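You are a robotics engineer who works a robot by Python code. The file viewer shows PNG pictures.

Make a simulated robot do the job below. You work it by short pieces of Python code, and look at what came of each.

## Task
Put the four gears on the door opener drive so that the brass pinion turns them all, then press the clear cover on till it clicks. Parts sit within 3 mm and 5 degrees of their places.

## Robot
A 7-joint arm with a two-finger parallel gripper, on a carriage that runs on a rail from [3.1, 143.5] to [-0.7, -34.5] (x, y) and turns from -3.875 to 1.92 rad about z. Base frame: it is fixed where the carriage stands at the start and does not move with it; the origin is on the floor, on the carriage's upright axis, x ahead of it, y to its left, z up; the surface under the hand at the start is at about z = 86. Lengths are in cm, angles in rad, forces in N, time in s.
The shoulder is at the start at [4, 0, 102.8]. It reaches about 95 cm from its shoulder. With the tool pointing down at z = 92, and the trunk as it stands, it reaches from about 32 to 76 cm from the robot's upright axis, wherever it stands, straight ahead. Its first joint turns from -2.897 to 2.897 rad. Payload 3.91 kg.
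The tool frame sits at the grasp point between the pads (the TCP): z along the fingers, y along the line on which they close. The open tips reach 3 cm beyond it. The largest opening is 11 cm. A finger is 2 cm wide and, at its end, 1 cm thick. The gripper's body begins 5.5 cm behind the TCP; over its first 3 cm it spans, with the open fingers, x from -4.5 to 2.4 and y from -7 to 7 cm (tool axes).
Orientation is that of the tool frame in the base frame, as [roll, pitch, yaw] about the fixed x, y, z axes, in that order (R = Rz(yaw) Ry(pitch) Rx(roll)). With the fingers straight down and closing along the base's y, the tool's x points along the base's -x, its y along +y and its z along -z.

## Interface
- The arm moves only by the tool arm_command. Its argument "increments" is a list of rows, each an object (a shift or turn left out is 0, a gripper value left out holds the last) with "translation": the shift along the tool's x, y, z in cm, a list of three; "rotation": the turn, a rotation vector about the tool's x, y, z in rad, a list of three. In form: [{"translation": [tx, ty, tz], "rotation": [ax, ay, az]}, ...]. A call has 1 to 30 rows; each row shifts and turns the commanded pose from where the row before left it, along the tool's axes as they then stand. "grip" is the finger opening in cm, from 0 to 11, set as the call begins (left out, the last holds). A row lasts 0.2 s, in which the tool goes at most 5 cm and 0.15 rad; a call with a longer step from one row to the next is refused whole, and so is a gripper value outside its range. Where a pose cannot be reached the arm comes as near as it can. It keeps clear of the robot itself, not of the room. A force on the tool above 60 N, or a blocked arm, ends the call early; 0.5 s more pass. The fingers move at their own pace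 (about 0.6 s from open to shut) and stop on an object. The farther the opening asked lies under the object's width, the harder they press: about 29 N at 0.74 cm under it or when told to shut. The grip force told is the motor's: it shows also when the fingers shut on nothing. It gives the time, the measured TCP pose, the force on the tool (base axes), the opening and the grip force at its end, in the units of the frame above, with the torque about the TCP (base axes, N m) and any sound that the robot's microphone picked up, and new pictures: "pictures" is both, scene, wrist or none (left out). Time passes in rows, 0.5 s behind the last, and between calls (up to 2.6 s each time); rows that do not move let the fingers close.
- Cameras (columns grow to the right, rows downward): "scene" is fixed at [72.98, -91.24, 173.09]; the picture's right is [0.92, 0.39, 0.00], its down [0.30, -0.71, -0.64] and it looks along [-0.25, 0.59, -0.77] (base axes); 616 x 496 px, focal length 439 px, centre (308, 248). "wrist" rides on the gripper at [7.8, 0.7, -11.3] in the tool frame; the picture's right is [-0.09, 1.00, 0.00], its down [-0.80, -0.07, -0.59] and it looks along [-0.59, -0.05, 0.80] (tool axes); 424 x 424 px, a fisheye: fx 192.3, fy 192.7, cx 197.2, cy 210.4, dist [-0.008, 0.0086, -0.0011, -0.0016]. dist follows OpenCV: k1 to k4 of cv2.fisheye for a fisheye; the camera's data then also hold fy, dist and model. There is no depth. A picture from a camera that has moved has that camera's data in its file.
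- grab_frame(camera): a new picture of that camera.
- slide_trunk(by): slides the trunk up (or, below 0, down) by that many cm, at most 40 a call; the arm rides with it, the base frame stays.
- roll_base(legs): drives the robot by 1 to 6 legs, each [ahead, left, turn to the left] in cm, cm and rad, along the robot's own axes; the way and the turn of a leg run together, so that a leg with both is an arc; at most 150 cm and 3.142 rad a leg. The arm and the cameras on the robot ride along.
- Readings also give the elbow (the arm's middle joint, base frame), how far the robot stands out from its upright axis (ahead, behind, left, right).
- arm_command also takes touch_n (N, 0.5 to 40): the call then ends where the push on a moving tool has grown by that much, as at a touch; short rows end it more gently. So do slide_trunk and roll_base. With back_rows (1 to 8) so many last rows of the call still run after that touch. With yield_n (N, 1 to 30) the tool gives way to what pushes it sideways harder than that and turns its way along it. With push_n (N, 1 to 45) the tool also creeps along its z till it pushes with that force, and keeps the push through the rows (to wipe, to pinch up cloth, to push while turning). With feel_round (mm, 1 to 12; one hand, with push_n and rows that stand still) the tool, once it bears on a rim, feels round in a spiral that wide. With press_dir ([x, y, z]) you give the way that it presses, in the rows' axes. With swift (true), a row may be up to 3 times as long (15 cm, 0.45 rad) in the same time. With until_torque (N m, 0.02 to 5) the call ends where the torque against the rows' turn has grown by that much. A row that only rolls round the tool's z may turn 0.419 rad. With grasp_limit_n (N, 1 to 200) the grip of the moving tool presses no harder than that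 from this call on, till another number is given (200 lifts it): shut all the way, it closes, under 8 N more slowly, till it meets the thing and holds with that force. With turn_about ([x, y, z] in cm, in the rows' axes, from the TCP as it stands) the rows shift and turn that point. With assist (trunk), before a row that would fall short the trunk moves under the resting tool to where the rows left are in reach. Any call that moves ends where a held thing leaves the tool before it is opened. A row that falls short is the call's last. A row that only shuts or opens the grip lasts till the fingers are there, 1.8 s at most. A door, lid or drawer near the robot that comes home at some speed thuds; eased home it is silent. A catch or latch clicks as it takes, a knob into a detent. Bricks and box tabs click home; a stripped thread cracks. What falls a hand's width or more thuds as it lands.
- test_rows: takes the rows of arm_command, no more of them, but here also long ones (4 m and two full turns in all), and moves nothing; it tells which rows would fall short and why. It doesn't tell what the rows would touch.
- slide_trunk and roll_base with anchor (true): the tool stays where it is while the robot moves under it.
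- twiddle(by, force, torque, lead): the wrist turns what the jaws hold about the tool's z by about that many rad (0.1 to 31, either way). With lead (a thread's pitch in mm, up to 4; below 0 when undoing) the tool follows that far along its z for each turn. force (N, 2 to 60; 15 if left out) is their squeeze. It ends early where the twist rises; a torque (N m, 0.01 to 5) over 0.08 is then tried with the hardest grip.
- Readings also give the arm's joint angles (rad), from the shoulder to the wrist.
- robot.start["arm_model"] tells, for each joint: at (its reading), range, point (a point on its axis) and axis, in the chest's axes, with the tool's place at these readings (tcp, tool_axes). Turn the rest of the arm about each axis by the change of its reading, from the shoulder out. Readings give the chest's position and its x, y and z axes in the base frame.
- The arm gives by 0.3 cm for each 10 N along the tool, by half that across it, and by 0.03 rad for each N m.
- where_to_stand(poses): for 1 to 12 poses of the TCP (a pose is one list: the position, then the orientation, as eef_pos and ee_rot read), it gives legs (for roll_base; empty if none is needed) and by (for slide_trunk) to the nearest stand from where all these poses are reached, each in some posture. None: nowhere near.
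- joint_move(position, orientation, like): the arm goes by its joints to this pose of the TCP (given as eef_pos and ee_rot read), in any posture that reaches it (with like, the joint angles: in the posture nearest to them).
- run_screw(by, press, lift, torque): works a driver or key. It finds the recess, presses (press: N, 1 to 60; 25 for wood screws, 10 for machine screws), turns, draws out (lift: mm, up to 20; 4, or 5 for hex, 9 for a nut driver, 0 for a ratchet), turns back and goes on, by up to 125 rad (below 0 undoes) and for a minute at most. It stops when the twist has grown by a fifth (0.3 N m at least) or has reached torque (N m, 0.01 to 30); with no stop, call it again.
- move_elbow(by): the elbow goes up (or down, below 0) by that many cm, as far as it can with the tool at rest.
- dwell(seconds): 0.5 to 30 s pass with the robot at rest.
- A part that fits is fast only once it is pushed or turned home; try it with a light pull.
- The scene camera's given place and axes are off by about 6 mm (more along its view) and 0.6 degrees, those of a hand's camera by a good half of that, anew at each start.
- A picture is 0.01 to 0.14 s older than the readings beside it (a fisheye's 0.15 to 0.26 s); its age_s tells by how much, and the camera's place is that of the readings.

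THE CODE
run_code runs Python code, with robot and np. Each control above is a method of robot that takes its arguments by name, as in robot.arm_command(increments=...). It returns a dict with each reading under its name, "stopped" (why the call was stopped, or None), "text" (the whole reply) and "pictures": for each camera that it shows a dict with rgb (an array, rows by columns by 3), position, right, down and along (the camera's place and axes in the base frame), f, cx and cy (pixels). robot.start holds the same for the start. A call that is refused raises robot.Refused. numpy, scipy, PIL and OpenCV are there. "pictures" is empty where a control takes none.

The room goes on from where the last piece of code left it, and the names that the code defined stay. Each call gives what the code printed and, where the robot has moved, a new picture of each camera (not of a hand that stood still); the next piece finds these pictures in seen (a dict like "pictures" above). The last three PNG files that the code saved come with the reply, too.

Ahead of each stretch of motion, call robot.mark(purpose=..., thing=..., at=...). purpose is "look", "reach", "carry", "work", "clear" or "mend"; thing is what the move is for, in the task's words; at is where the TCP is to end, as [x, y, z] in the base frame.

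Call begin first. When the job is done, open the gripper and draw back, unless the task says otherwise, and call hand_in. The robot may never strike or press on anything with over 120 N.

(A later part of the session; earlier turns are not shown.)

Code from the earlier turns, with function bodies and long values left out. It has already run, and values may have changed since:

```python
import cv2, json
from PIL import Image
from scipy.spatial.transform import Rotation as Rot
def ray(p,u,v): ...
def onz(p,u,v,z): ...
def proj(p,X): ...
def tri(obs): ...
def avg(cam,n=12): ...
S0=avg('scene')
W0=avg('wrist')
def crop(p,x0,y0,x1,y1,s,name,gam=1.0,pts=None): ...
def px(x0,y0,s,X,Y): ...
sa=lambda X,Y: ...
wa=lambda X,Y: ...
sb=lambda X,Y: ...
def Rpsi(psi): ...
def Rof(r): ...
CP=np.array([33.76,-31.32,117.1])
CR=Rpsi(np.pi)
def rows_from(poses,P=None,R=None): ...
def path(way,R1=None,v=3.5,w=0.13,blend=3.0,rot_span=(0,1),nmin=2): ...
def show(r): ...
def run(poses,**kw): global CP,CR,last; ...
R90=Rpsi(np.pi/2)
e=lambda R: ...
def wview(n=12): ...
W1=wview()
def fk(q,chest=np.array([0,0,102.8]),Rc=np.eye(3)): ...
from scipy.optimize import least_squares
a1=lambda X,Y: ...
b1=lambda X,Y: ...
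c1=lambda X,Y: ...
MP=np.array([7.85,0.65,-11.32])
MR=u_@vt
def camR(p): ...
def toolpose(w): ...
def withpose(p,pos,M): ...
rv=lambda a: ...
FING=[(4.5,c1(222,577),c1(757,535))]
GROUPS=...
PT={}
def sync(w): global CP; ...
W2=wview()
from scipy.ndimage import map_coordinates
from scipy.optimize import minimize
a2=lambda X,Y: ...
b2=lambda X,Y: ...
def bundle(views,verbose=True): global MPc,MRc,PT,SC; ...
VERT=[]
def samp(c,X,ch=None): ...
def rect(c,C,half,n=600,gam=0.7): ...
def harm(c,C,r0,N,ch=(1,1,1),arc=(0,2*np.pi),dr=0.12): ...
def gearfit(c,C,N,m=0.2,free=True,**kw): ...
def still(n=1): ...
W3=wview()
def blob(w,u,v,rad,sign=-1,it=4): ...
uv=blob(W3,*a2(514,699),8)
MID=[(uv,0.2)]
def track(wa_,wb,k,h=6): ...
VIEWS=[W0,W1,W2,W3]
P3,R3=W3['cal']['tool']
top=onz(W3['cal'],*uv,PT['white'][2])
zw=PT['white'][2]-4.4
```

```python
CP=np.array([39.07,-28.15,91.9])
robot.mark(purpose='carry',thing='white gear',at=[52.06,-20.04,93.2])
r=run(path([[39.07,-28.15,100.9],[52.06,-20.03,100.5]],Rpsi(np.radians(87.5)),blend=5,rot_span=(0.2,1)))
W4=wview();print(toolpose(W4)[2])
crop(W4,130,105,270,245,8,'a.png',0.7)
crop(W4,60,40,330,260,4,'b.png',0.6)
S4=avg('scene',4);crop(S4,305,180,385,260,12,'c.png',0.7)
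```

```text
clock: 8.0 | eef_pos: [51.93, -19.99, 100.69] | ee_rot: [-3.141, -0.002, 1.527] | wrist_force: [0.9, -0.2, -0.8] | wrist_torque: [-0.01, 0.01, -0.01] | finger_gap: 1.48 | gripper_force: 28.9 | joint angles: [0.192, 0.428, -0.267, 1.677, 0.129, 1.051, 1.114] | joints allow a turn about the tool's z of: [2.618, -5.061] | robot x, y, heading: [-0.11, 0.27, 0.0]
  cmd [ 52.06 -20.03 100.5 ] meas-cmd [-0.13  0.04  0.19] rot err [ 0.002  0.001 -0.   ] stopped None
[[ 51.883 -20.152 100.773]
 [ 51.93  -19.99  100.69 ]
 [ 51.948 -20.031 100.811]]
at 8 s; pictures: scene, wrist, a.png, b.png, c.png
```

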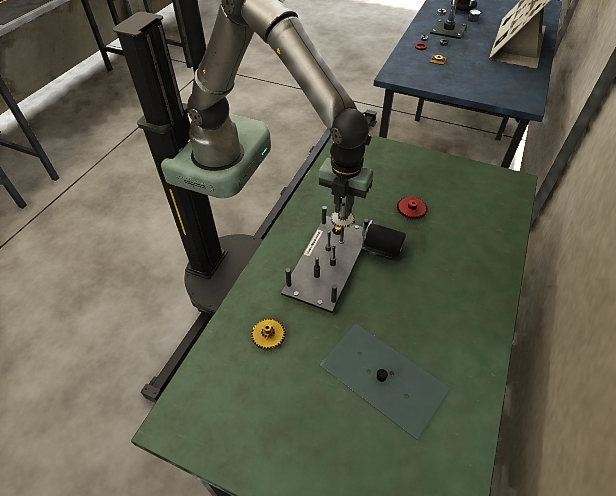

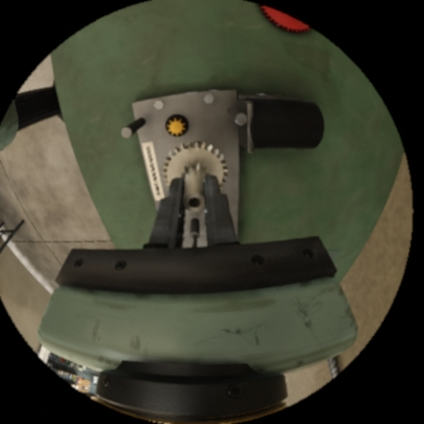

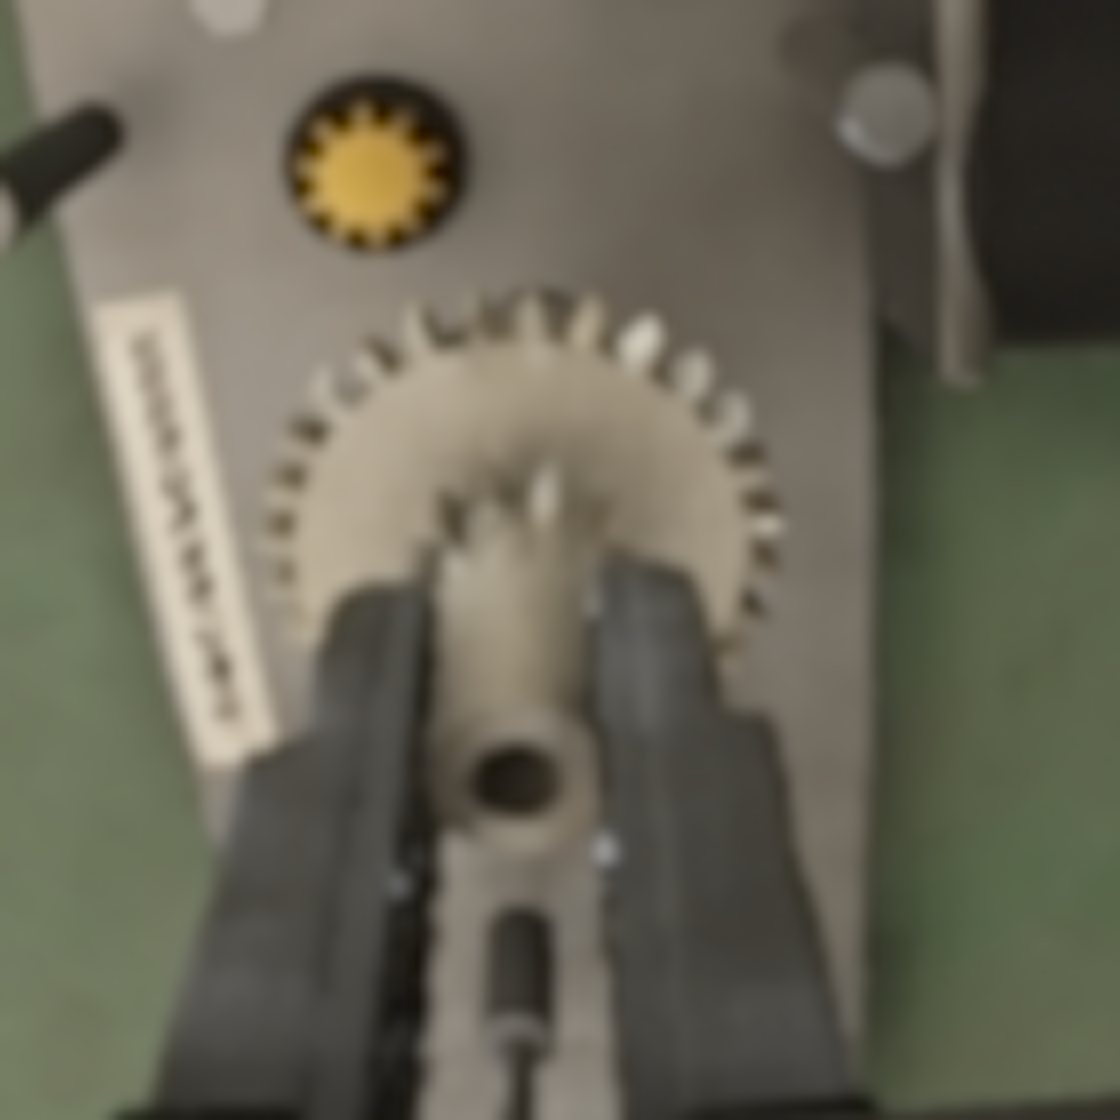

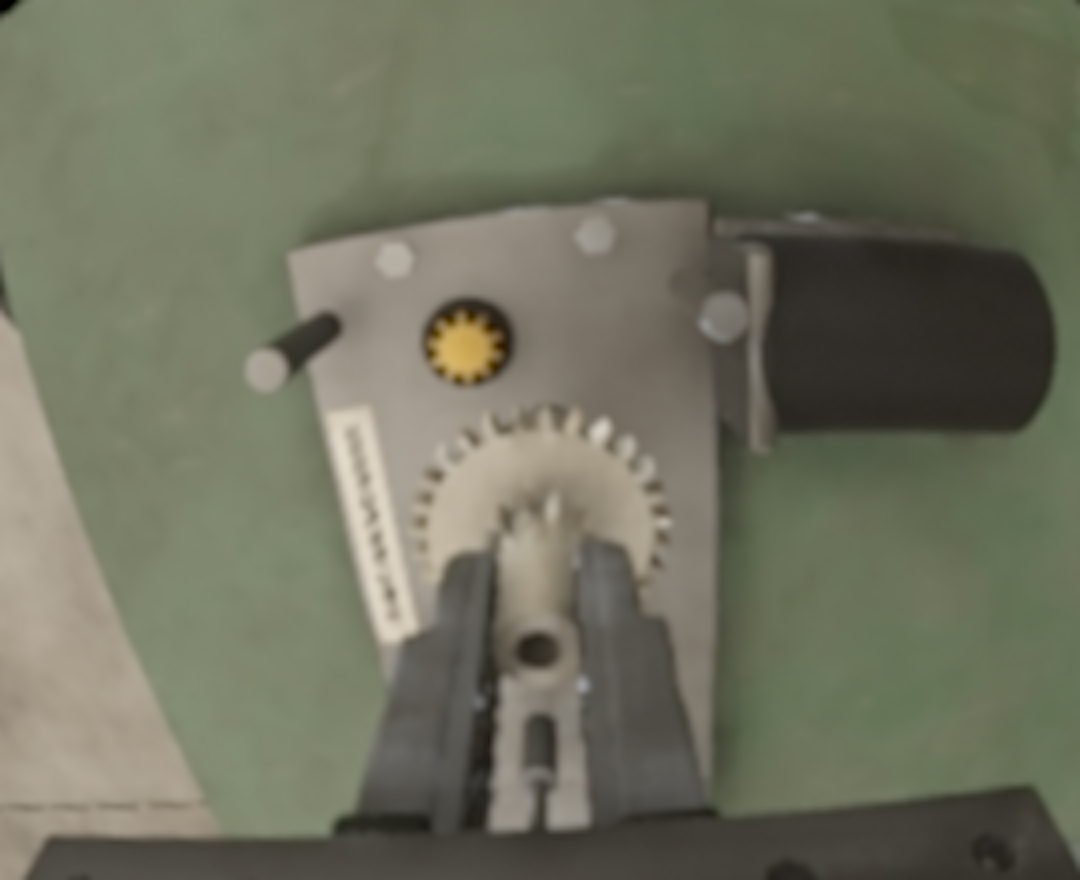

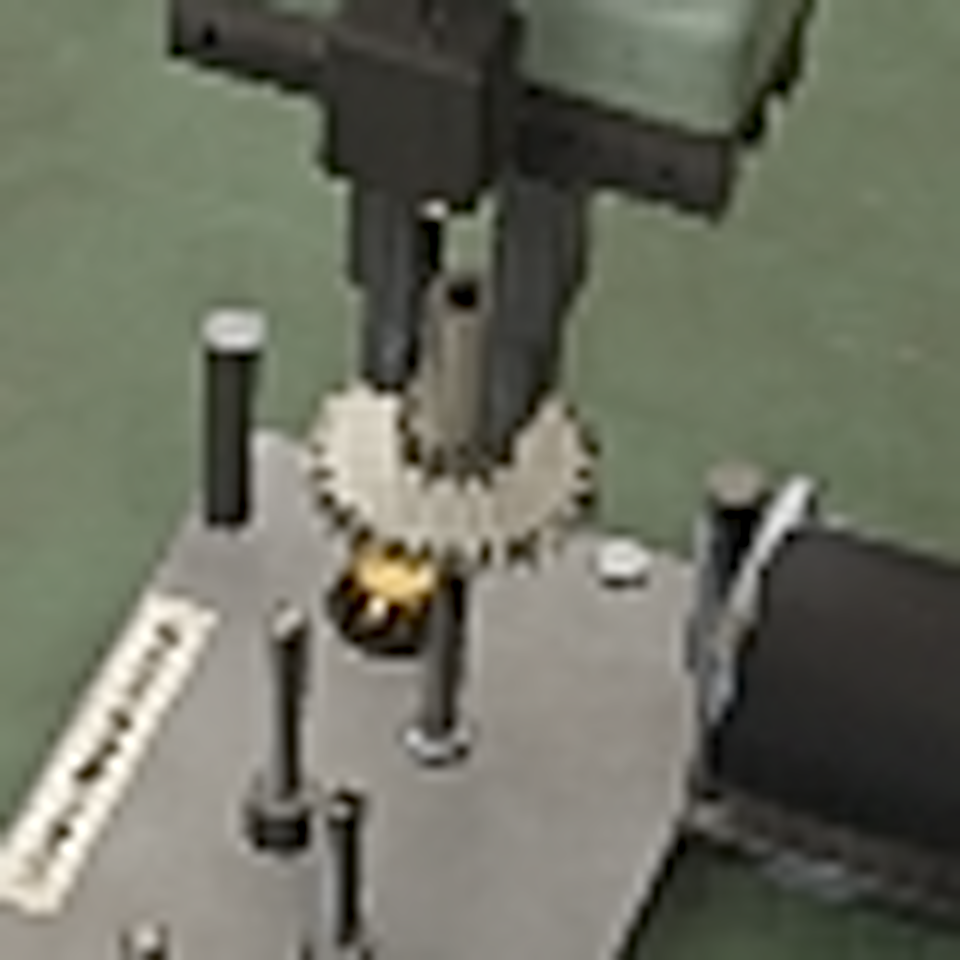

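```python
a4=lambda X,Y:px(130,105,8,X,Y);b4=lambda X,Y:px(60,40,4,X,Y)
W4['obs']={'pin':a4(372,178),'pD':a4(888,113),'lab4':a4(92,305),'lab3':a4(179,288),'lab1':a4(202,768),'pC':b4(266,370),'bC':b4(394,260),'bD':b4(595,236),'cC':b4(288,254)}
VIEWS=[W0,W1,W2,W3,W4];bundle(VIEWS,['s1','s2','s3','s4','pin','white','lab1','c1','pC'])
P4,R4=W4['cal']['tool'];print(P4,Rot.from_matrix(R4@CR.T).as_rotvec())
def intool(uv,zt):
    o,d=ray(withpose(W0,MPc,MRc),*uv);return o+d*(zt-o[2])/d[2]
P3,R3=W3['cal']['tool']
uv4=blob(W4,*uv,8);gt=intool(uv4,P3[2]-PT['white'][2]);print(uv4,gt,P4+R4@gt)
gw=R3.T@(gearfit(W3['cal'],np.r_[P3[:2],PT['white'][2]-4.4],28,ch=(1,0,1))[0]-P3);print(gw,P4+R4@gw)
print('scene hub',onz(SC,*px(305,180,12,461,293),(P4+R4@gt)[2]))
print(gearfit(W4['cal'],PT['pin'],10,ch=(1,0,-1)))
for nm,uvb,uvt in[('s1',sa(644,424),sa(644,416)),('s2',sa(526,488),sa(526,462)),('s3',sa(567,617),sa(569,568)),('s4',sa(422,726),sa(423,653))]:
    for q in(uvb,uvt):
        o,d=ray(SC,*q);t=((PT[nm]-o)[:2]@d[:2])/(d[:2]@d[:2]);print(nm,o+d*t)
```

```text
0 rms 0.16 {'pin': (0.1, 0.6)}
1 rms 0.36 {'lab1': (0.6, 0.3), 'lab2': (-0.0, -0.9), 'lab3': (-0.9, -0.7), 'lab4': (-0.5, 0.2)}
2 rms 0.21 {'cC': (0.2, 0.5), 'lab1': (0.2, -0.5)}
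3 rms 0.13 {}
4 rms 0.17 {}
5 rms 0.24 {'bC': (0.5, 0.2)}
fing [ 0.063 -0.186 -0.345  0.139]
scene [-1.26   0.001  0.235 -0.001 -0.002 -0.012] 
mount [-0.257  0.271  0.235  0.003 -0.009 -0.005  0.548  2.987  0.187] 
 sd [0.097 0.047 0.23  0.002 0.002 0.003 0.141 0.098 0.057]
c1 [ 62.832 -41.177  86.975] [0.107 0.107 0.261]
lab1 [ 44.684 -27.777  87.598] [0.042 0.066 0.249]
pC [ 45.527 -15.672  93.234] [0.056 0.079 0.241]
pin [ 50.008 -16.974  88.842] [0.059 0.077 0.245]
s1 [ 52.051 -20.122  94.241] [0.065 0.082 0.238]
s2 [ 49.771 -23.808  94.246] [0.058 0.074 0.238]
s3 [ 52.408 -27.805  94.242] [0.066 0.074 0.238]
s4 [ 50.067 -32.518  94.237] [0.063 0.073 0.238]
white [ 39.173 -28.171  91.809] [0.042 0.067 0.245]
[ 51.939 -20.025 100.722] [ 0.002 -0.002  0.001]
(193.46857579228714, 202.16200840015273) [-0.025  0.     0.058] [ 51.938 -20.05  100.664]
[-0.001  0.006  4.458] [ 51.955 -20.016  96.264]
scene hub [ 51.702 -20.006 100.664]
(array([ 49.999, -16.966,  88.842]), 15.39, 3.0)
s1 [ 52.12  -20.103  87.326]
s1 [ 52.1   -20.109  87.675]
s2 [ 49.88  -23.773  87.541]
s2 [ 49.84  -23.786  88.679]
s3 [ 52.56  -27.759  87.697]
s3 [ 52.519 -27.771  89.853]
s4 [ 50.158 -32.484  87.401]
s4 [ 50.133 -32.494  90.647]
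at 8 s; pictures: none, as the robot has not moved
```

```python
def circ(C,r,z=None,n=24):
    t=np.linspace(0,2*np.pi,n,endpoint=False);return np.c_[C[0]+r*np.cos(t),C[1]+r*np.sin(t),np.full(n,C[2] if z is None else z)]
def model():
    zp=PT['lab1'][2];M=[]
    for i,k in enumerate(['s1','s2','s3','s4']): M+=[circ(PT[k],0.3,n=8),circ(PT[k],0.6,zp,12),circ(PT[k],0.6,zp+0.25+1.0*i,12)]
    for k in['pA','pB','pC','pD']: M+=[circ(PT[k],0.55,n=12),circ(PT[k],0.55,zp,12)]
    return np.vstack(M)
G=np.vstack([circ(P4+R4@gt,0.8,n=16),circ(P4+R4@gt,0.35,n=8),circ(P4+R4@gw,2.55,n=40)])
crop(S4,305,180,385,270,12,'a.png',0.7,proj(SC,np.vstack([model(),G])))
crop(W4,115,105,255,250,8,'b.png',0.7,proj(W4['cal'],np.vstack([model(),G])))
crop(W1,235,25,350,210,6,'c.png',0.6,proj(W1['cal'],model()))
```

```text
at 8 s; pictures: a.png, b.png, c.png
```

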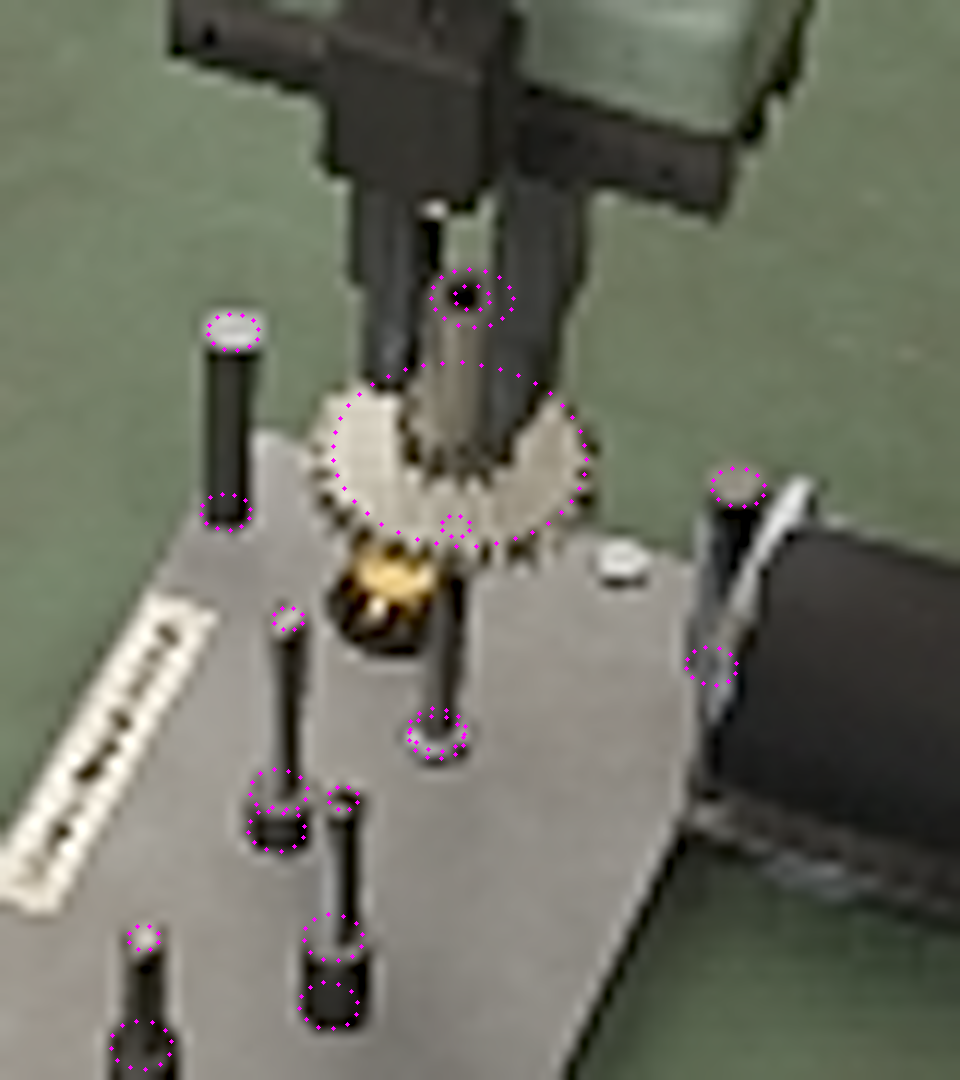

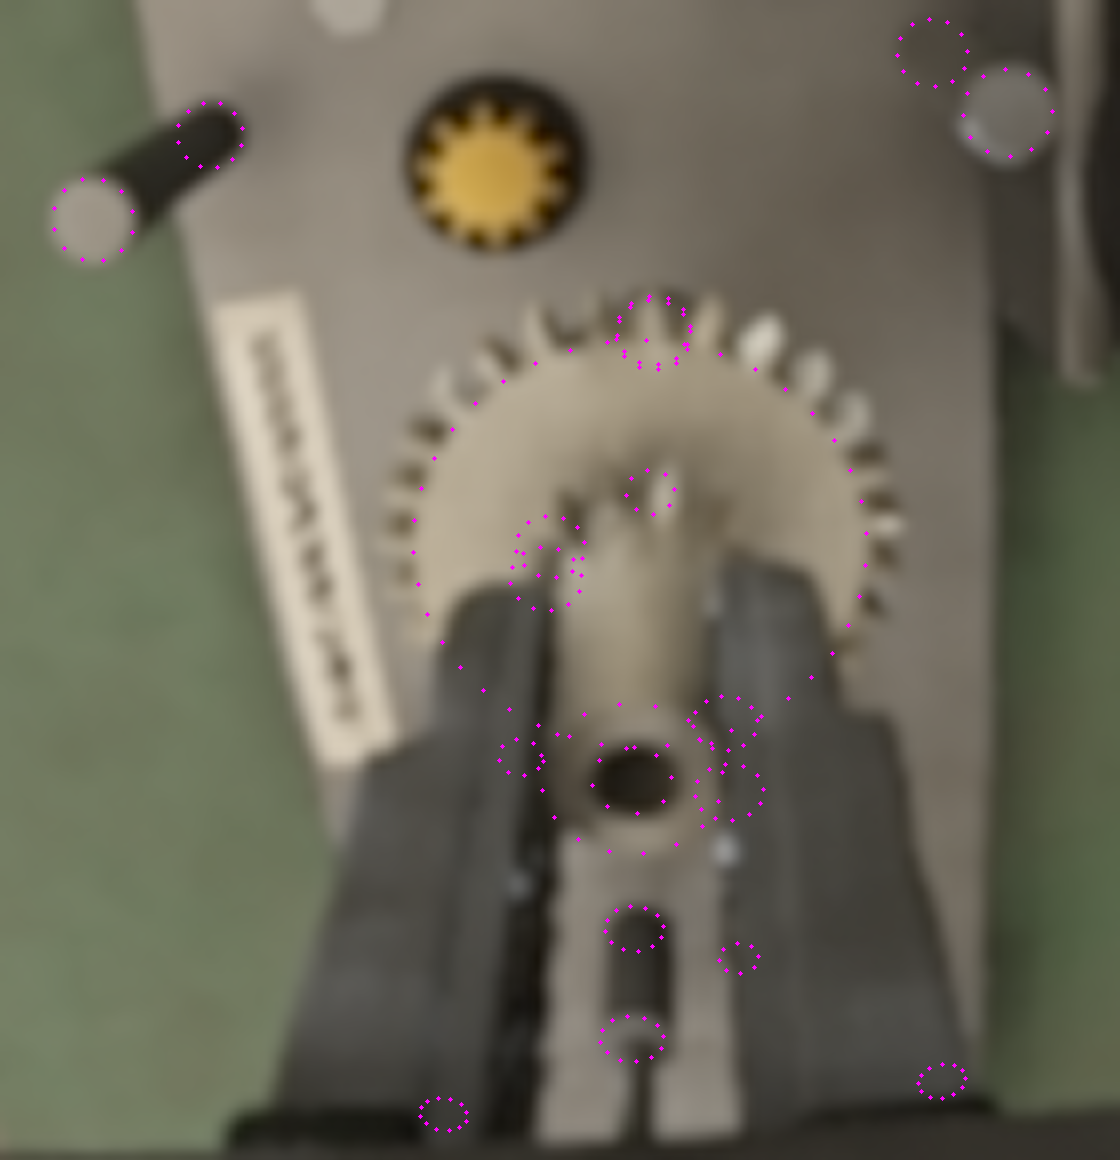

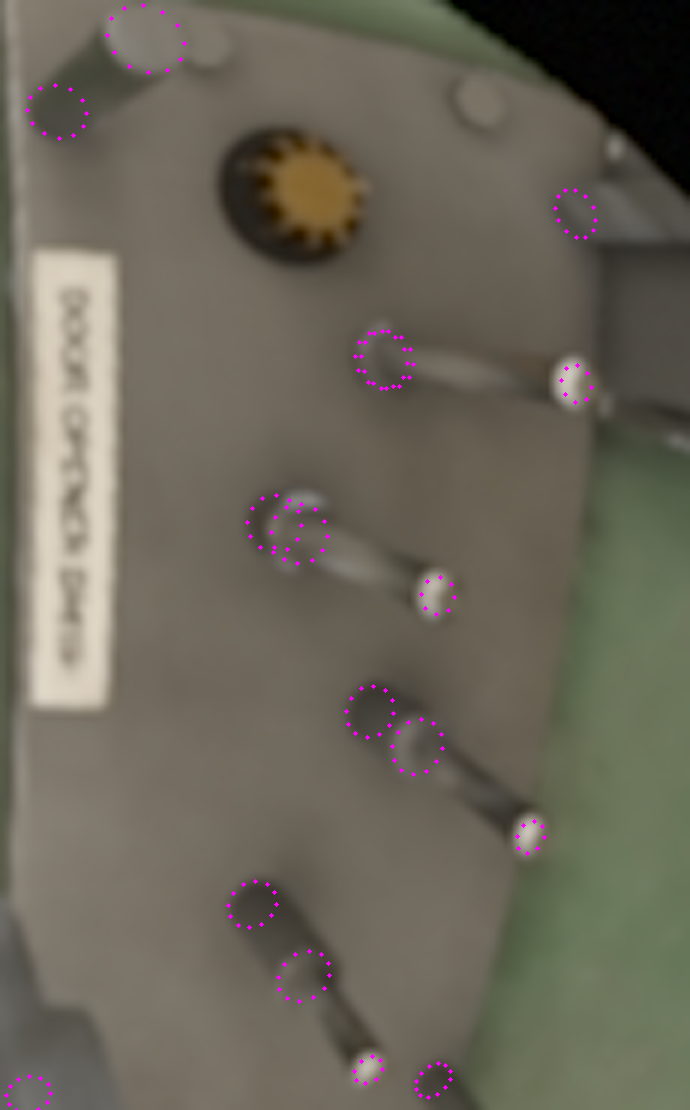

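```python
CP=np.array([51.93,-20.02,100.72])
def down(xy,zs,R=None): return [(np.array([xy[0],xy[1],z]),CR.copy() if R is None else R) for z in zs]
zs=[100.3,100.0,99.75,99.5,99.25,99.0,98.6]+list(np.arange(98.1,94.5,-0.5))+[94.3,94.05,93.8,93.55,93.35,93.15,93.0,92.9]
r=run(down((52.11,-20.08),zs),touch_n=7)
W5=wview();print(toolpose(W5)[2])
crop(W5,125,105,265,245,8,'a.png',0.7)
S5=avg('scene',4);crop(S5,305,190,385,270,12,'c.png',0.7)
```

```text
clock: 12.9 | eef_pos: [52.11, -20.07, 93.2] | ee_rot: [-3.141, 0.0, 1.528] | wrist_force: [-1.3, -2.5, 0.2] | wrist_torque: [-0.02, -0.02, -0.04] | finger_gap: 1.48 | gripper_force: 29.0 | joint angles: [0.202, 0.529, -0.251, 1.752, 0.164, 0.88, 1.087] | joints allow a turn about the tool's z of: [2.618, -5.061] | robot x, y, heading: [-0.12, 0.27, 0.0] | stopped in row 22: the force on the tool changed by as much as was asked; the commanded pose now lies on the row's line, as far along as the tool got
  cmd [ 52.11 -20.08  92.9 ] meas-cmd [0.   0.01 0.3 ] rot err [0.    0.001 0.001] stopped stopped in row 22: the force on the tool changed by as much as was asked; the commanded pose now lies on the row's line, as far along as the tool got
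[[ 52.046 -20.132  93.237]
 [ 52.11  -20.07   93.2  ]
 [ 52.115 -19.952  93.218]]
at 13 s; pictures: scene, wrist, a.png, c.png
```

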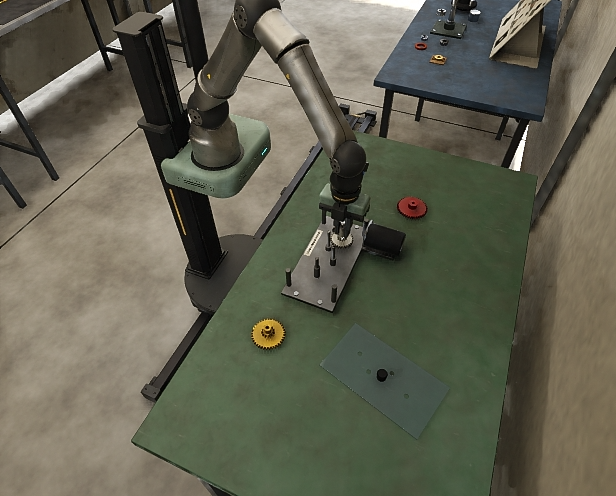

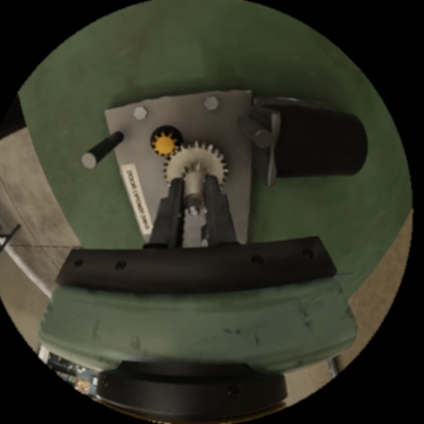

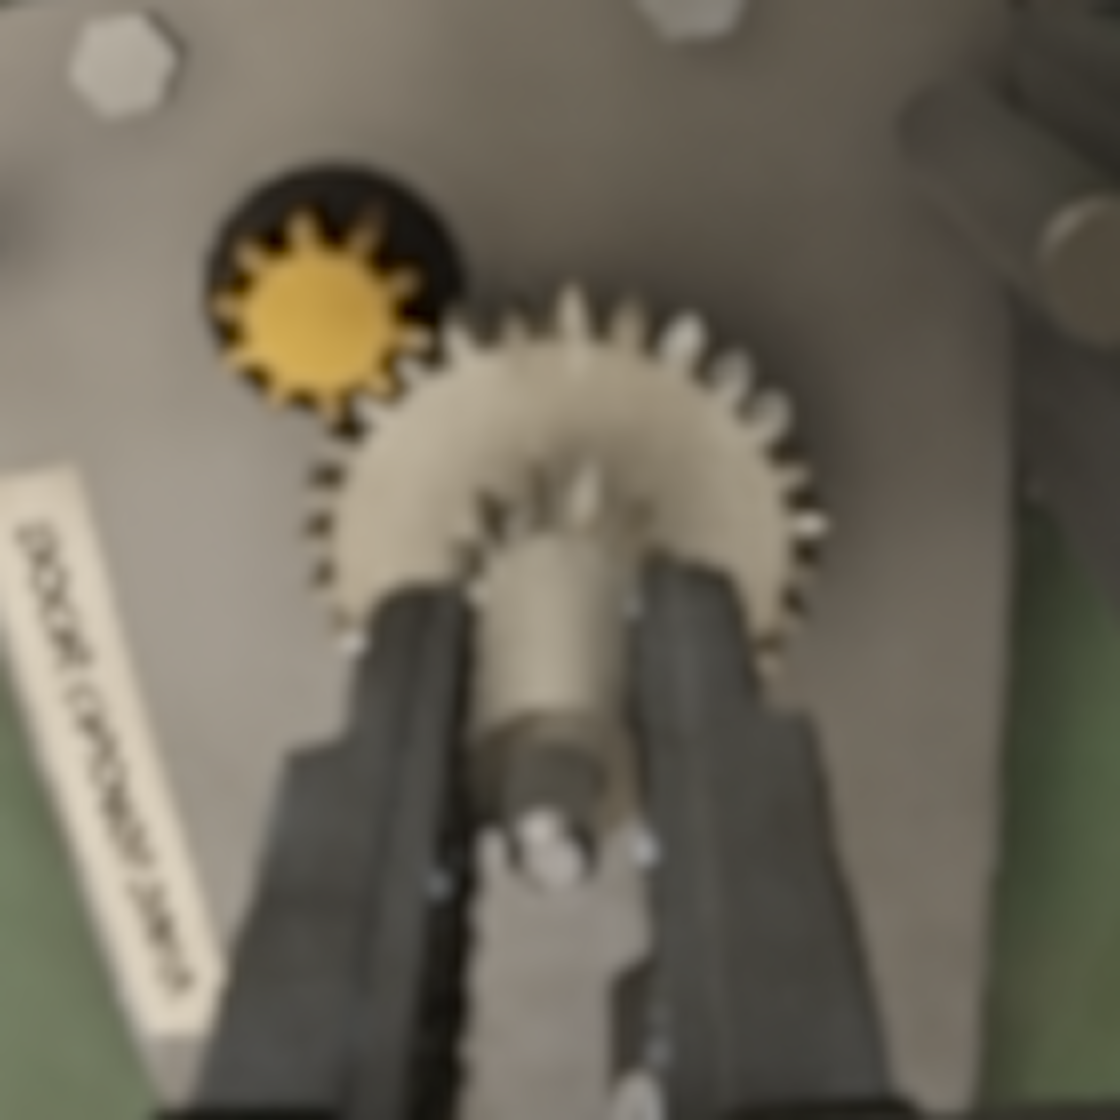

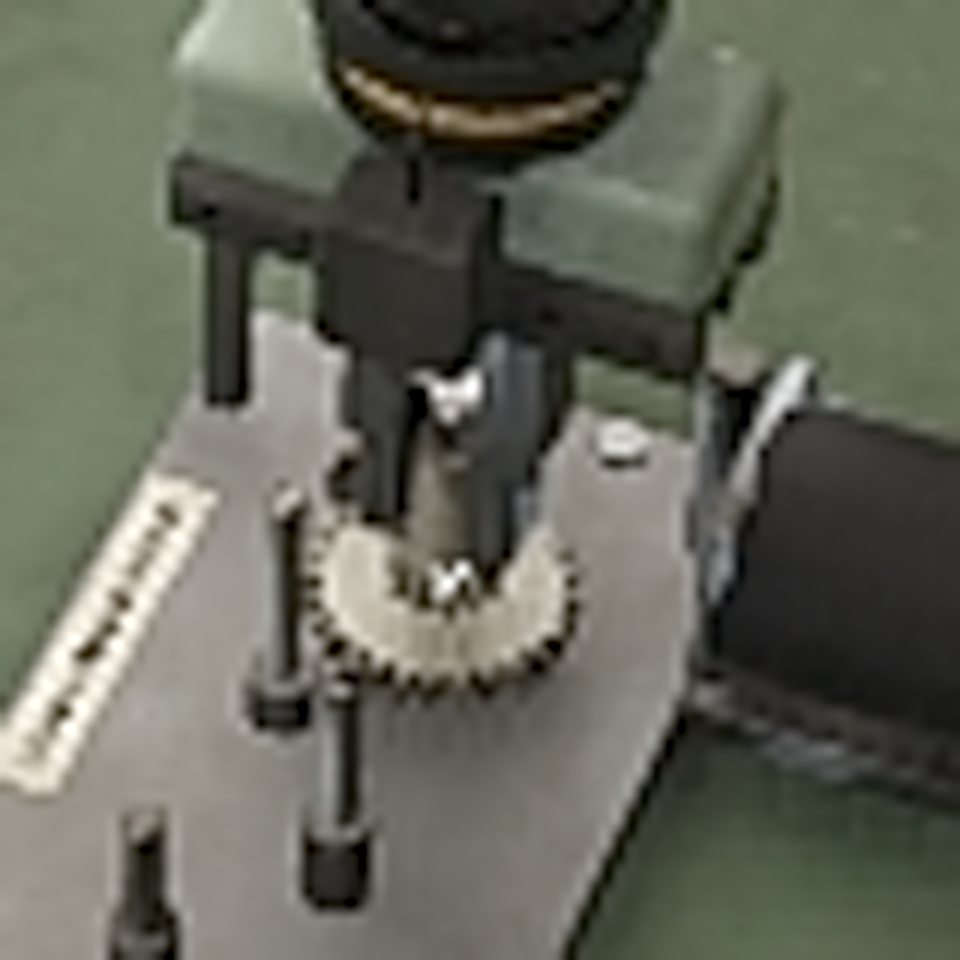

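```python
a5=lambda X,Y:px(125,105,8,X,Y)
W5['obs']={'pin':a5(321,316),'bC':a5(122,66),'lab3':a5(76,466),'lab1':a5(143,1040)}
crop(W5,70,80,300,230,5,'b.png',0.7)
CP=np.array([52.10,-20.08,93.2])
robot.mark(purpose='clear',thing='white gear',at=[52.1,-20.08,99.0])
r=run(still(1),grip=4.0)
robot.mark(purpose='reach',thing='blue gear',at=[45.9,7.6,91.9])
print(PT['blue'])
r=run(path([[52.1,-20.08,101.5],[PT['blue'][0],PT['blue'][1],97.5]],R90,blend=4,v=4.2,rot_span=(0.2,1)))
W6=wview();print(toolpose(W6)[2])
crop(W6,130,100,270,240,8,'a.png',0.6)
S6=avg('scene',4);crop(S6,305,195,385,275,12,'c.png',0.7)
```

```text
clock: 13.5 | eef_pos: [52.23, -19.95, 93.23] | ee_rot: [-3.141, 0.0, 1.528] | wrist_force: [-0.3, 0.4, -0.2] | mean force: [-0.52, -1.48, 0.6] | wrist_torque: [0.02, -0.01, -0.03] | finger_gap: 4.04 | gripper_force: 0.0 | joint angles: [0.201, 0.529, -0.251, 1.752, 0.164, 0.88, 1.089] | joints allow a turn about the tool's z of: [2.618, -5.061] | robot x, y, heading: [-0.12, 0.27, 0.0]
  cmd [ 52.1  -20.08  93.2 ] meas-cmd [0.13 0.13 0.03] rot err [0.    0.001 0.001] stopped None
[46.002  7.526 90.871]
clock: 15.9 | eef_pos: [46.19, 7.94, 97.57] | ee_rot: [-3.138, -0.002, 1.564] | wrist_force: [-0.4, -0.1, 0.6] | wrist_torque: [-0.02, 0.0, 0.0] | finger_gap: 4.04 | gripper_force: 0.1 | joint angles: [-0.302, 0.253, -0.134, 2.026, 0.045, 0.867, 1.717] | joints allow a turn about the tool's z of: [1.396, -5.76] | robot x, y, heading: [-0.12, 0.27, 0.0]
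  cmd [46.002  7.526 97.5  ] meas-cmd [0.188 0.414 0.07 ] rot err [ 0.002  0.004 -0.007] stopped None
[[46.155  7.823 97.555]
 [46.19   7.94  97.57 ]
 [46.173  7.88  97.677]]
at 16 s; pictures: scene, wrist, b.png, a.png, c.png
```

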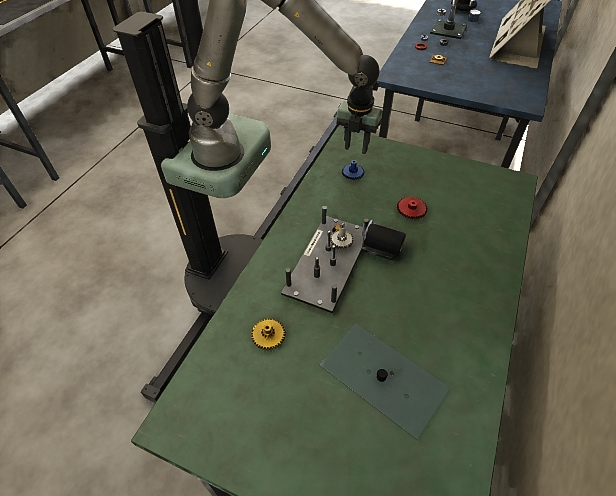

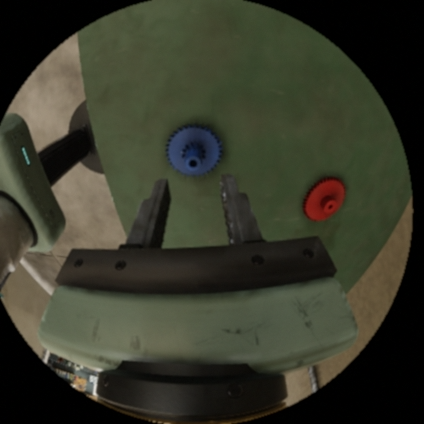

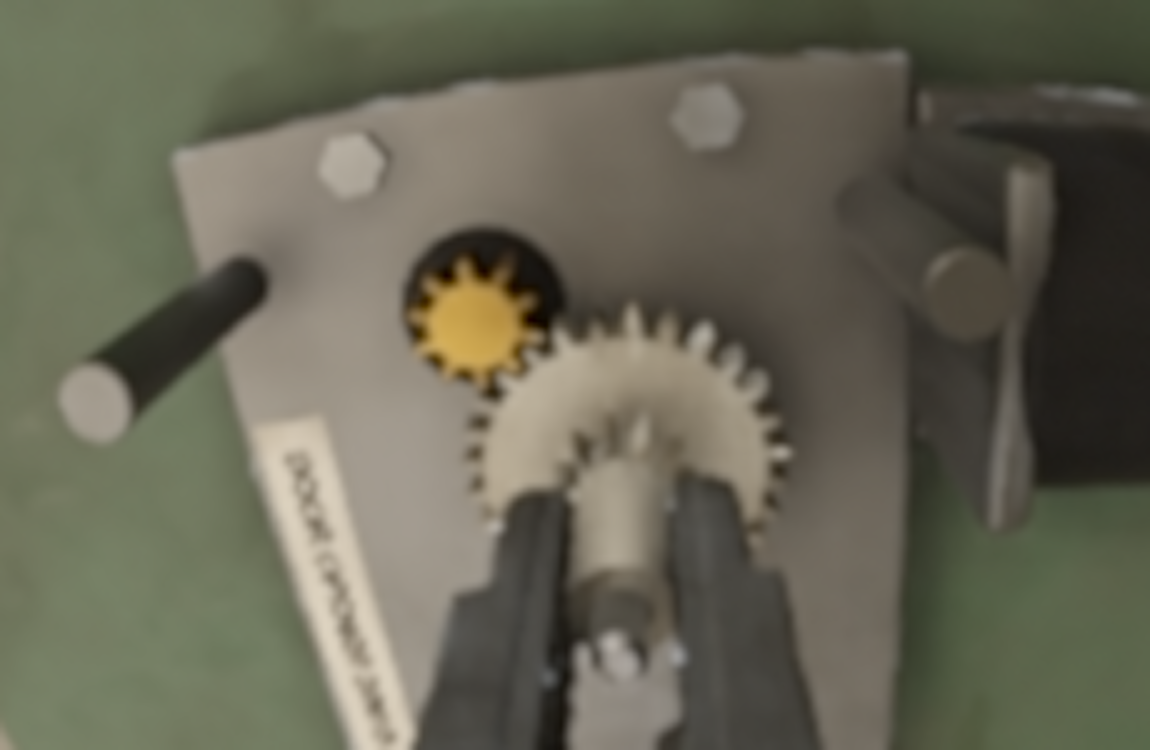

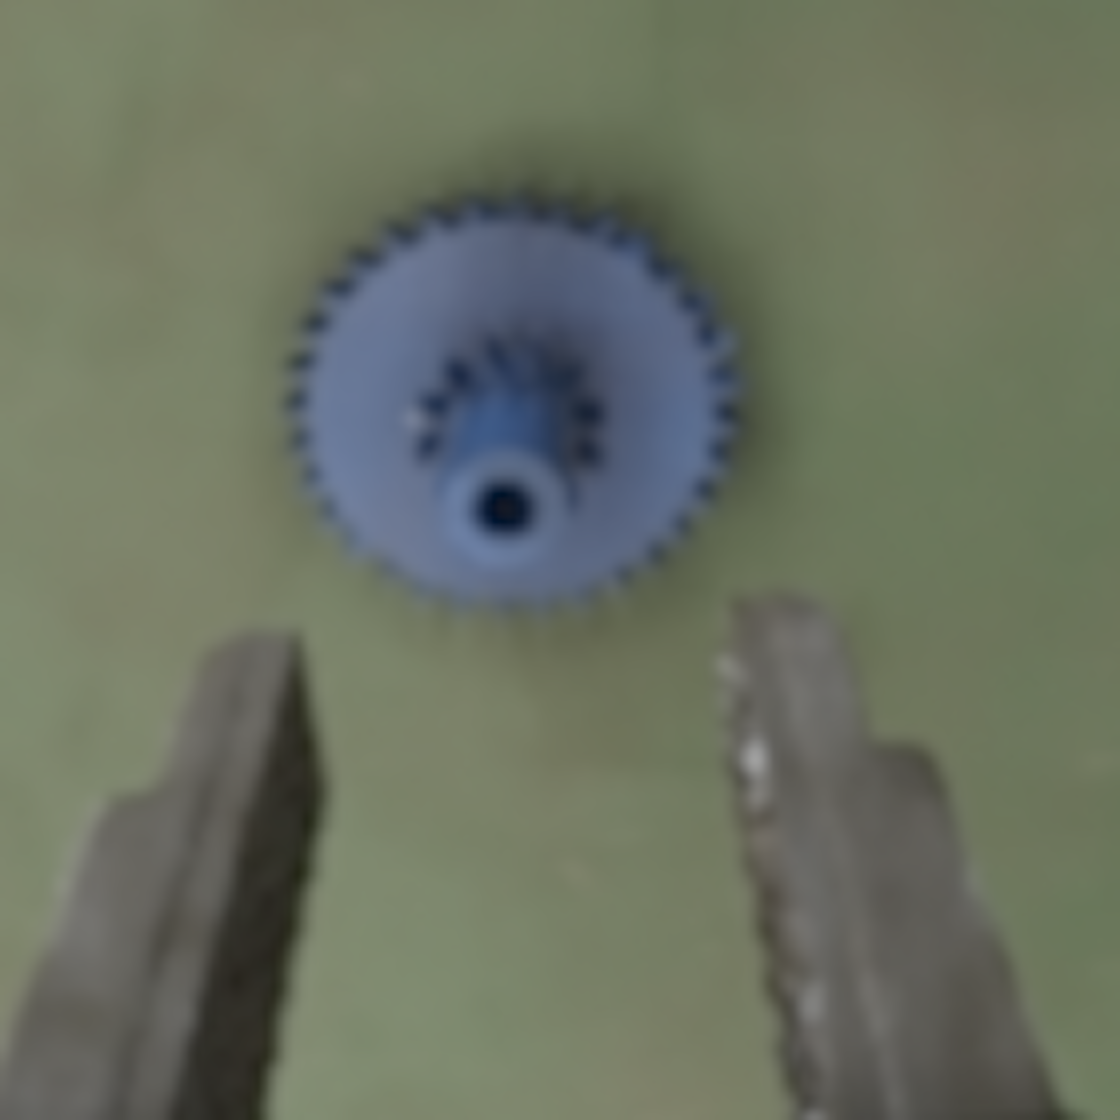

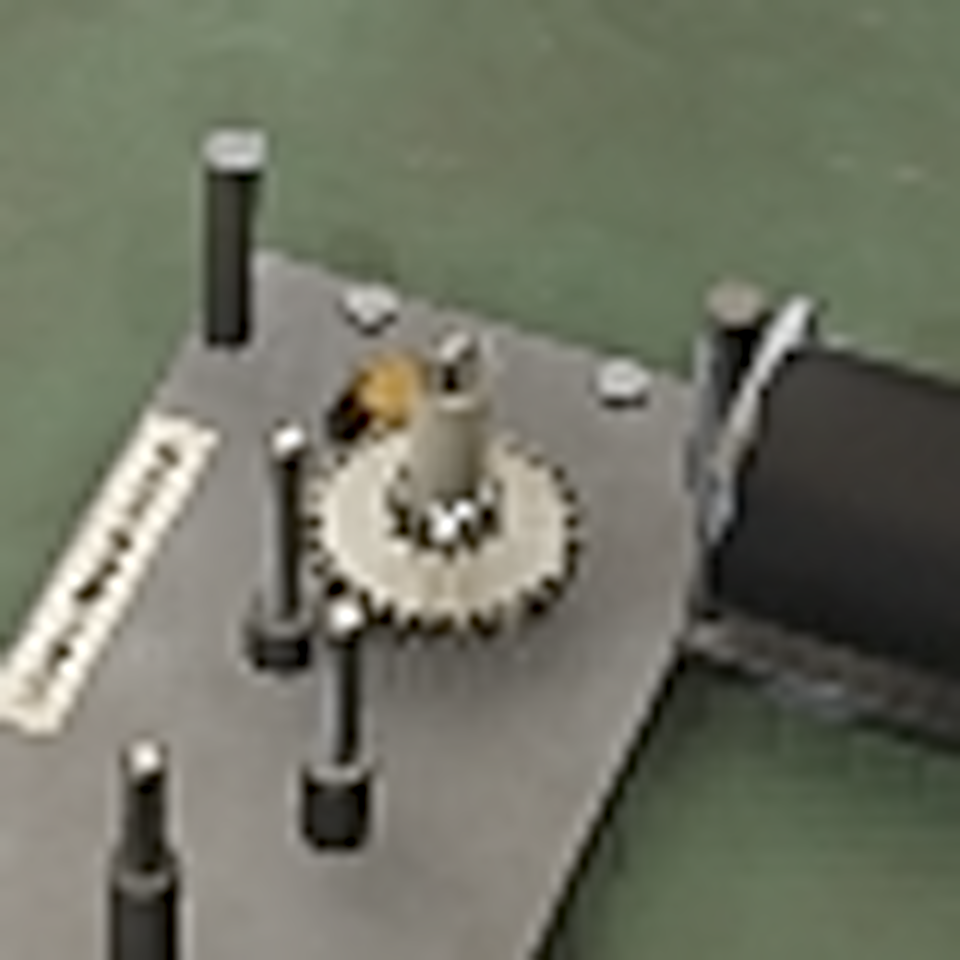

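```python
b5=lambda X,Y:px(70,80,5,X,Y)
W5['obs'].update({'pC':b5(96,403),'pD':b5(968,293),'bD':b5(707,117),'cC':b5(172,155),'lab4':b5(251,427)})
W6b=wview();print(W6['position'],W6b['position'],robot.grab_frame(camera='wrist')['text'])
a6=lambda X,Y:px(130,100,8,X,Y)
print(blob(W6,*a6(504,510),6),blob(W6b,*a6(504,510),6))
W6=W6b
W6['obs']={'blue':blob(W6,*a6(504,510),6)}
VIEWS=[W0,W1,W2,W3,W4,W5,W6];bundle(VIEWS,['s1','s2','s3','s4','pin','white','lab1','c1','pC','blue'])
print(W5['cal']['tool'][0],W6['cal']['tool'][0])
zw=PT['white'][2]-4.4
for N in range(31,36): print(N,gearfit(W6['cal'],np.r_[PT['blue'][:2],zw],N,ch=(0,0,1)))
Image.fromarray(np.vstack([np.hstack([rect(W1['cal'],np.r_[PT['white'][:2],zw+1.0],2,500),rect(W2['cal'],np.r_[PT['white'][:2],zw+1.0],2,500)]),np.hstack([rect(W5['cal'],np.r_[W5['cal']['tool'][0][:2],zw+2.33],2,500),rect(W6['cal'],np.r_[PT['blue'][:2],zw+1.0],2,500,0.5)])])).save('a.png')
crop(W6,295,170,355,230,14,'b.png',0.6)
```

```text
[ 46.87  15.66 108.88] [ 46.87  15.66 108.88] taken
(192.74137278802908, 163.00266907654154) (192.7441882662368, 162.99477156068383)
0 rms 0.18 {'pC': (-0.2, 0.5), 'pin': (0.2, 0.7)}
1 rms 0.38 {'s2': (-0.5, 0.1), 'lab1': (0.6, 0.3), 'lab2': (-0.1, -0.8), 'lab3': (-0.9, -0.6), 'lab4': (-0.6, 0.3)}
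2 rms 0.21 {'bC': (-0.5, -0.2), 'lab1': (0.2, -0.5)}
3 rms 0.15 {}
4 rms 0.18 {}
5 rms 0.22 {'bC': (0.5, 0.2)}
6 rms 0.23 {'lab1': (0.5, -0.5)}
7 rms 0.04 {}
fing [ 0.125 -0.253 -0.226  0.197]
scene [-1.408  0.101  0.275 -0.002 -0.004 -0.012] 
mount [-0.315  0.234  0.289  0.002 -0.007 -0.007  0.557  2.986  0.177] 
 sd [0.093 0.045 0.238 0.002 0.002 0.002 0.142 0.098 0.057]
blue [45.949  7.874 90.516] [0.06  0.095 0.26 ]
c1 [ 62.818 -41.111  86.886] [0.1   0.091 0.263]
lab1 [ 44.65  -27.762  87.567] [0.04  0.065 0.251]
pC [ 45.493 -15.685  93.178] [0.045 0.077 0.245]
pin [ 49.998 -16.939  88.742] [0.043 0.071 0.247]
s1 [ 52.01  -20.112  94.196] [0.058 0.077 0.244]
s2 [ 49.73  -23.803  94.201] [0.054 0.071 0.244]
s3 [ 52.365 -27.782  94.196] [0.063 0.067 0.244]
s4 [ 50.035 -32.487  94.191] [0.06  0.068 0.244]
white [ 39.157 -28.172  91.769] [0.042 0.067 0.25 ]
[ 52.094 -20.074  93.179] [46.179  7.869 97.605]
31 (array([45.843,  7.768, 87.369]), -3.92, 2.0)
32 (array([45.892,  7.929, 87.369]), 4.17, 2.7)
33 (array([46.045,  7.842, 87.369]), -2.26, 1.9)
34 (array([46.177,  7.811, 87.369]), 2.71, 1.5)
35 (array([46.074,  7.599, 87.369]), 3.51, 1.3)
at 16 s; pictures: a.png, b.png
```

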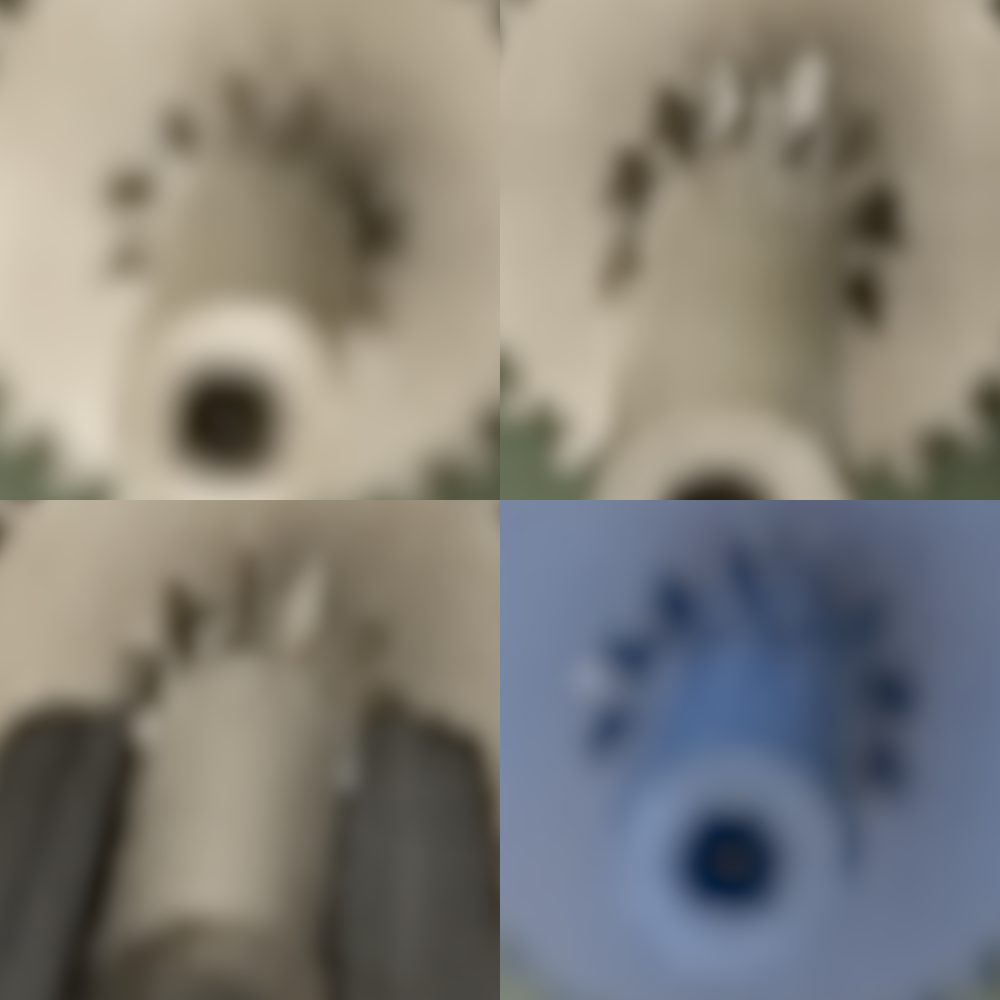

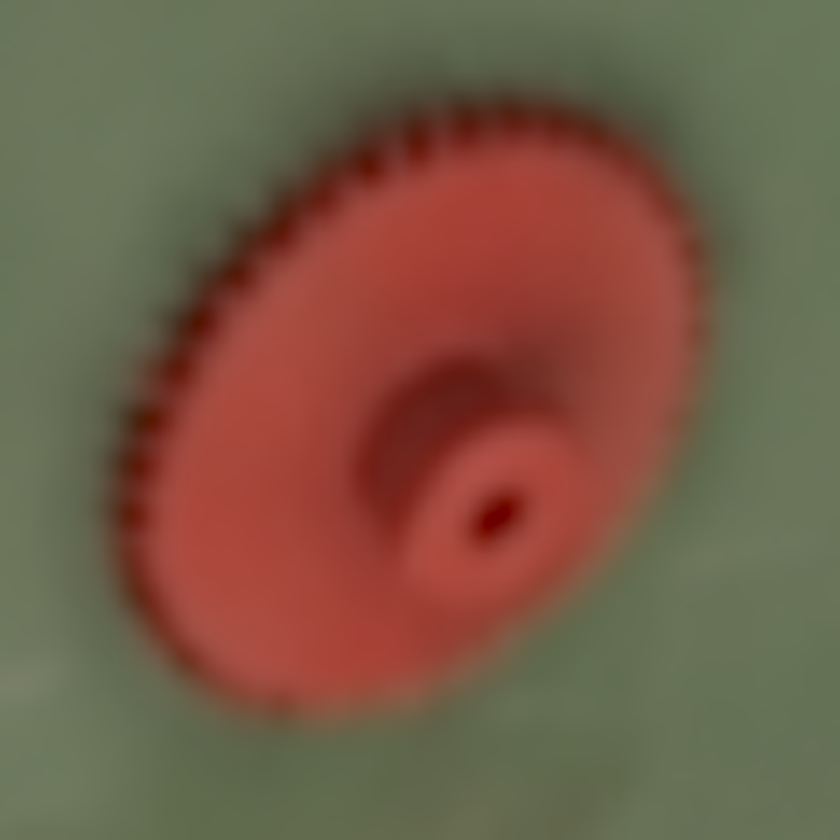

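```python
W6['obs']['red']=px(295,170,14,497,517)
CP=np.array([46.16,7.83,97.6])
r=run(path([[45.93,7.93,91.8]],v=2.2))
W7=wview();print(toolpose(W7)[2])
uv7=blob(W7,194,191,7);print(uv7,intool(uv7,1.15))
crop(W7,125,105,265,245,8,'a.png',0.6)
if np.abs(intool(uv7,1.15)[:2]).max()<0.3:
    r=run(still(1),grip=0)
    W8=wview();print(toolpose(W8)[2]);uv8=blob(W8,*uv7,7);print(uv8,intool(uv8,1.15))
    crop(W8,125,105,265,245,8,'b.png',0.6)
```

```text
clock: 17.1 | eef_pos: [45.97, 7.92, 91.78] | ee_rot: [-3.138, -0.002, 1.564] | wrist_force: [0.4, 0.3, 0.7] | wrist_torque: [0.01, -0.01, 0.01] | finger_gap: 4.04 | gripper_force: 0.1 | joint angles: [-0.295, 0.347, -0.127, 2.089, 0.07, 0.712, 1.698] | joints allow a turn about the tool's z of: [2.269, -5.76] | robot x, y, heading: [-0.12, 0.27, 0.0]
  cmd [45.93  7.93 91.8 ] meas-cmd [ 0.04 -0.01 -0.02] rot err [ 0.002  0.004 -0.007] stopped None
[[45.958  7.822 91.939]
 [45.97   7.92  91.78 ]
 [45.88   7.905 91.891]]
(194.9360454150334, 193.32318028242938) [0.033 0.086 1.15 ]
clock: 17.6 | eef_pos: [45.96, 7.91, 91.76] | ee_rot: [-3.138, -0.002, 1.575] | wrist_force: [-0.7, 0.2, -0.4] | mean force: [0.06, 0.09, 0.43] | wrist_torque: [-0.04, 0.0, 0.03] | finger_gap: 1.48 | gripper_force: 29.4 | joint angles: [-0.293, 0.347, -0.126, 2.089, 0.07, 0.712, 1.689] | joints allow a turn about the tool's z of: [2.269, -5.76] | robot x, y, heading: [-0.12, 0.27, 0.0]
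  cmd [45.93  7.93 91.8 ] meas-cmd [ 0.03 -0.02 -0.04] rot err [0.002 0.004 0.004] stopped None
[[45.917  7.833 91.745]
 [45.96   7.91  91.76 ]
 [45.887  7.864 91.89 ]]
(193.8258167409283, 196.1342683174123) [-0.207 -0.018  1.15 ]
at 18 s; pictures: scene, wrist, a.png, b.png
```

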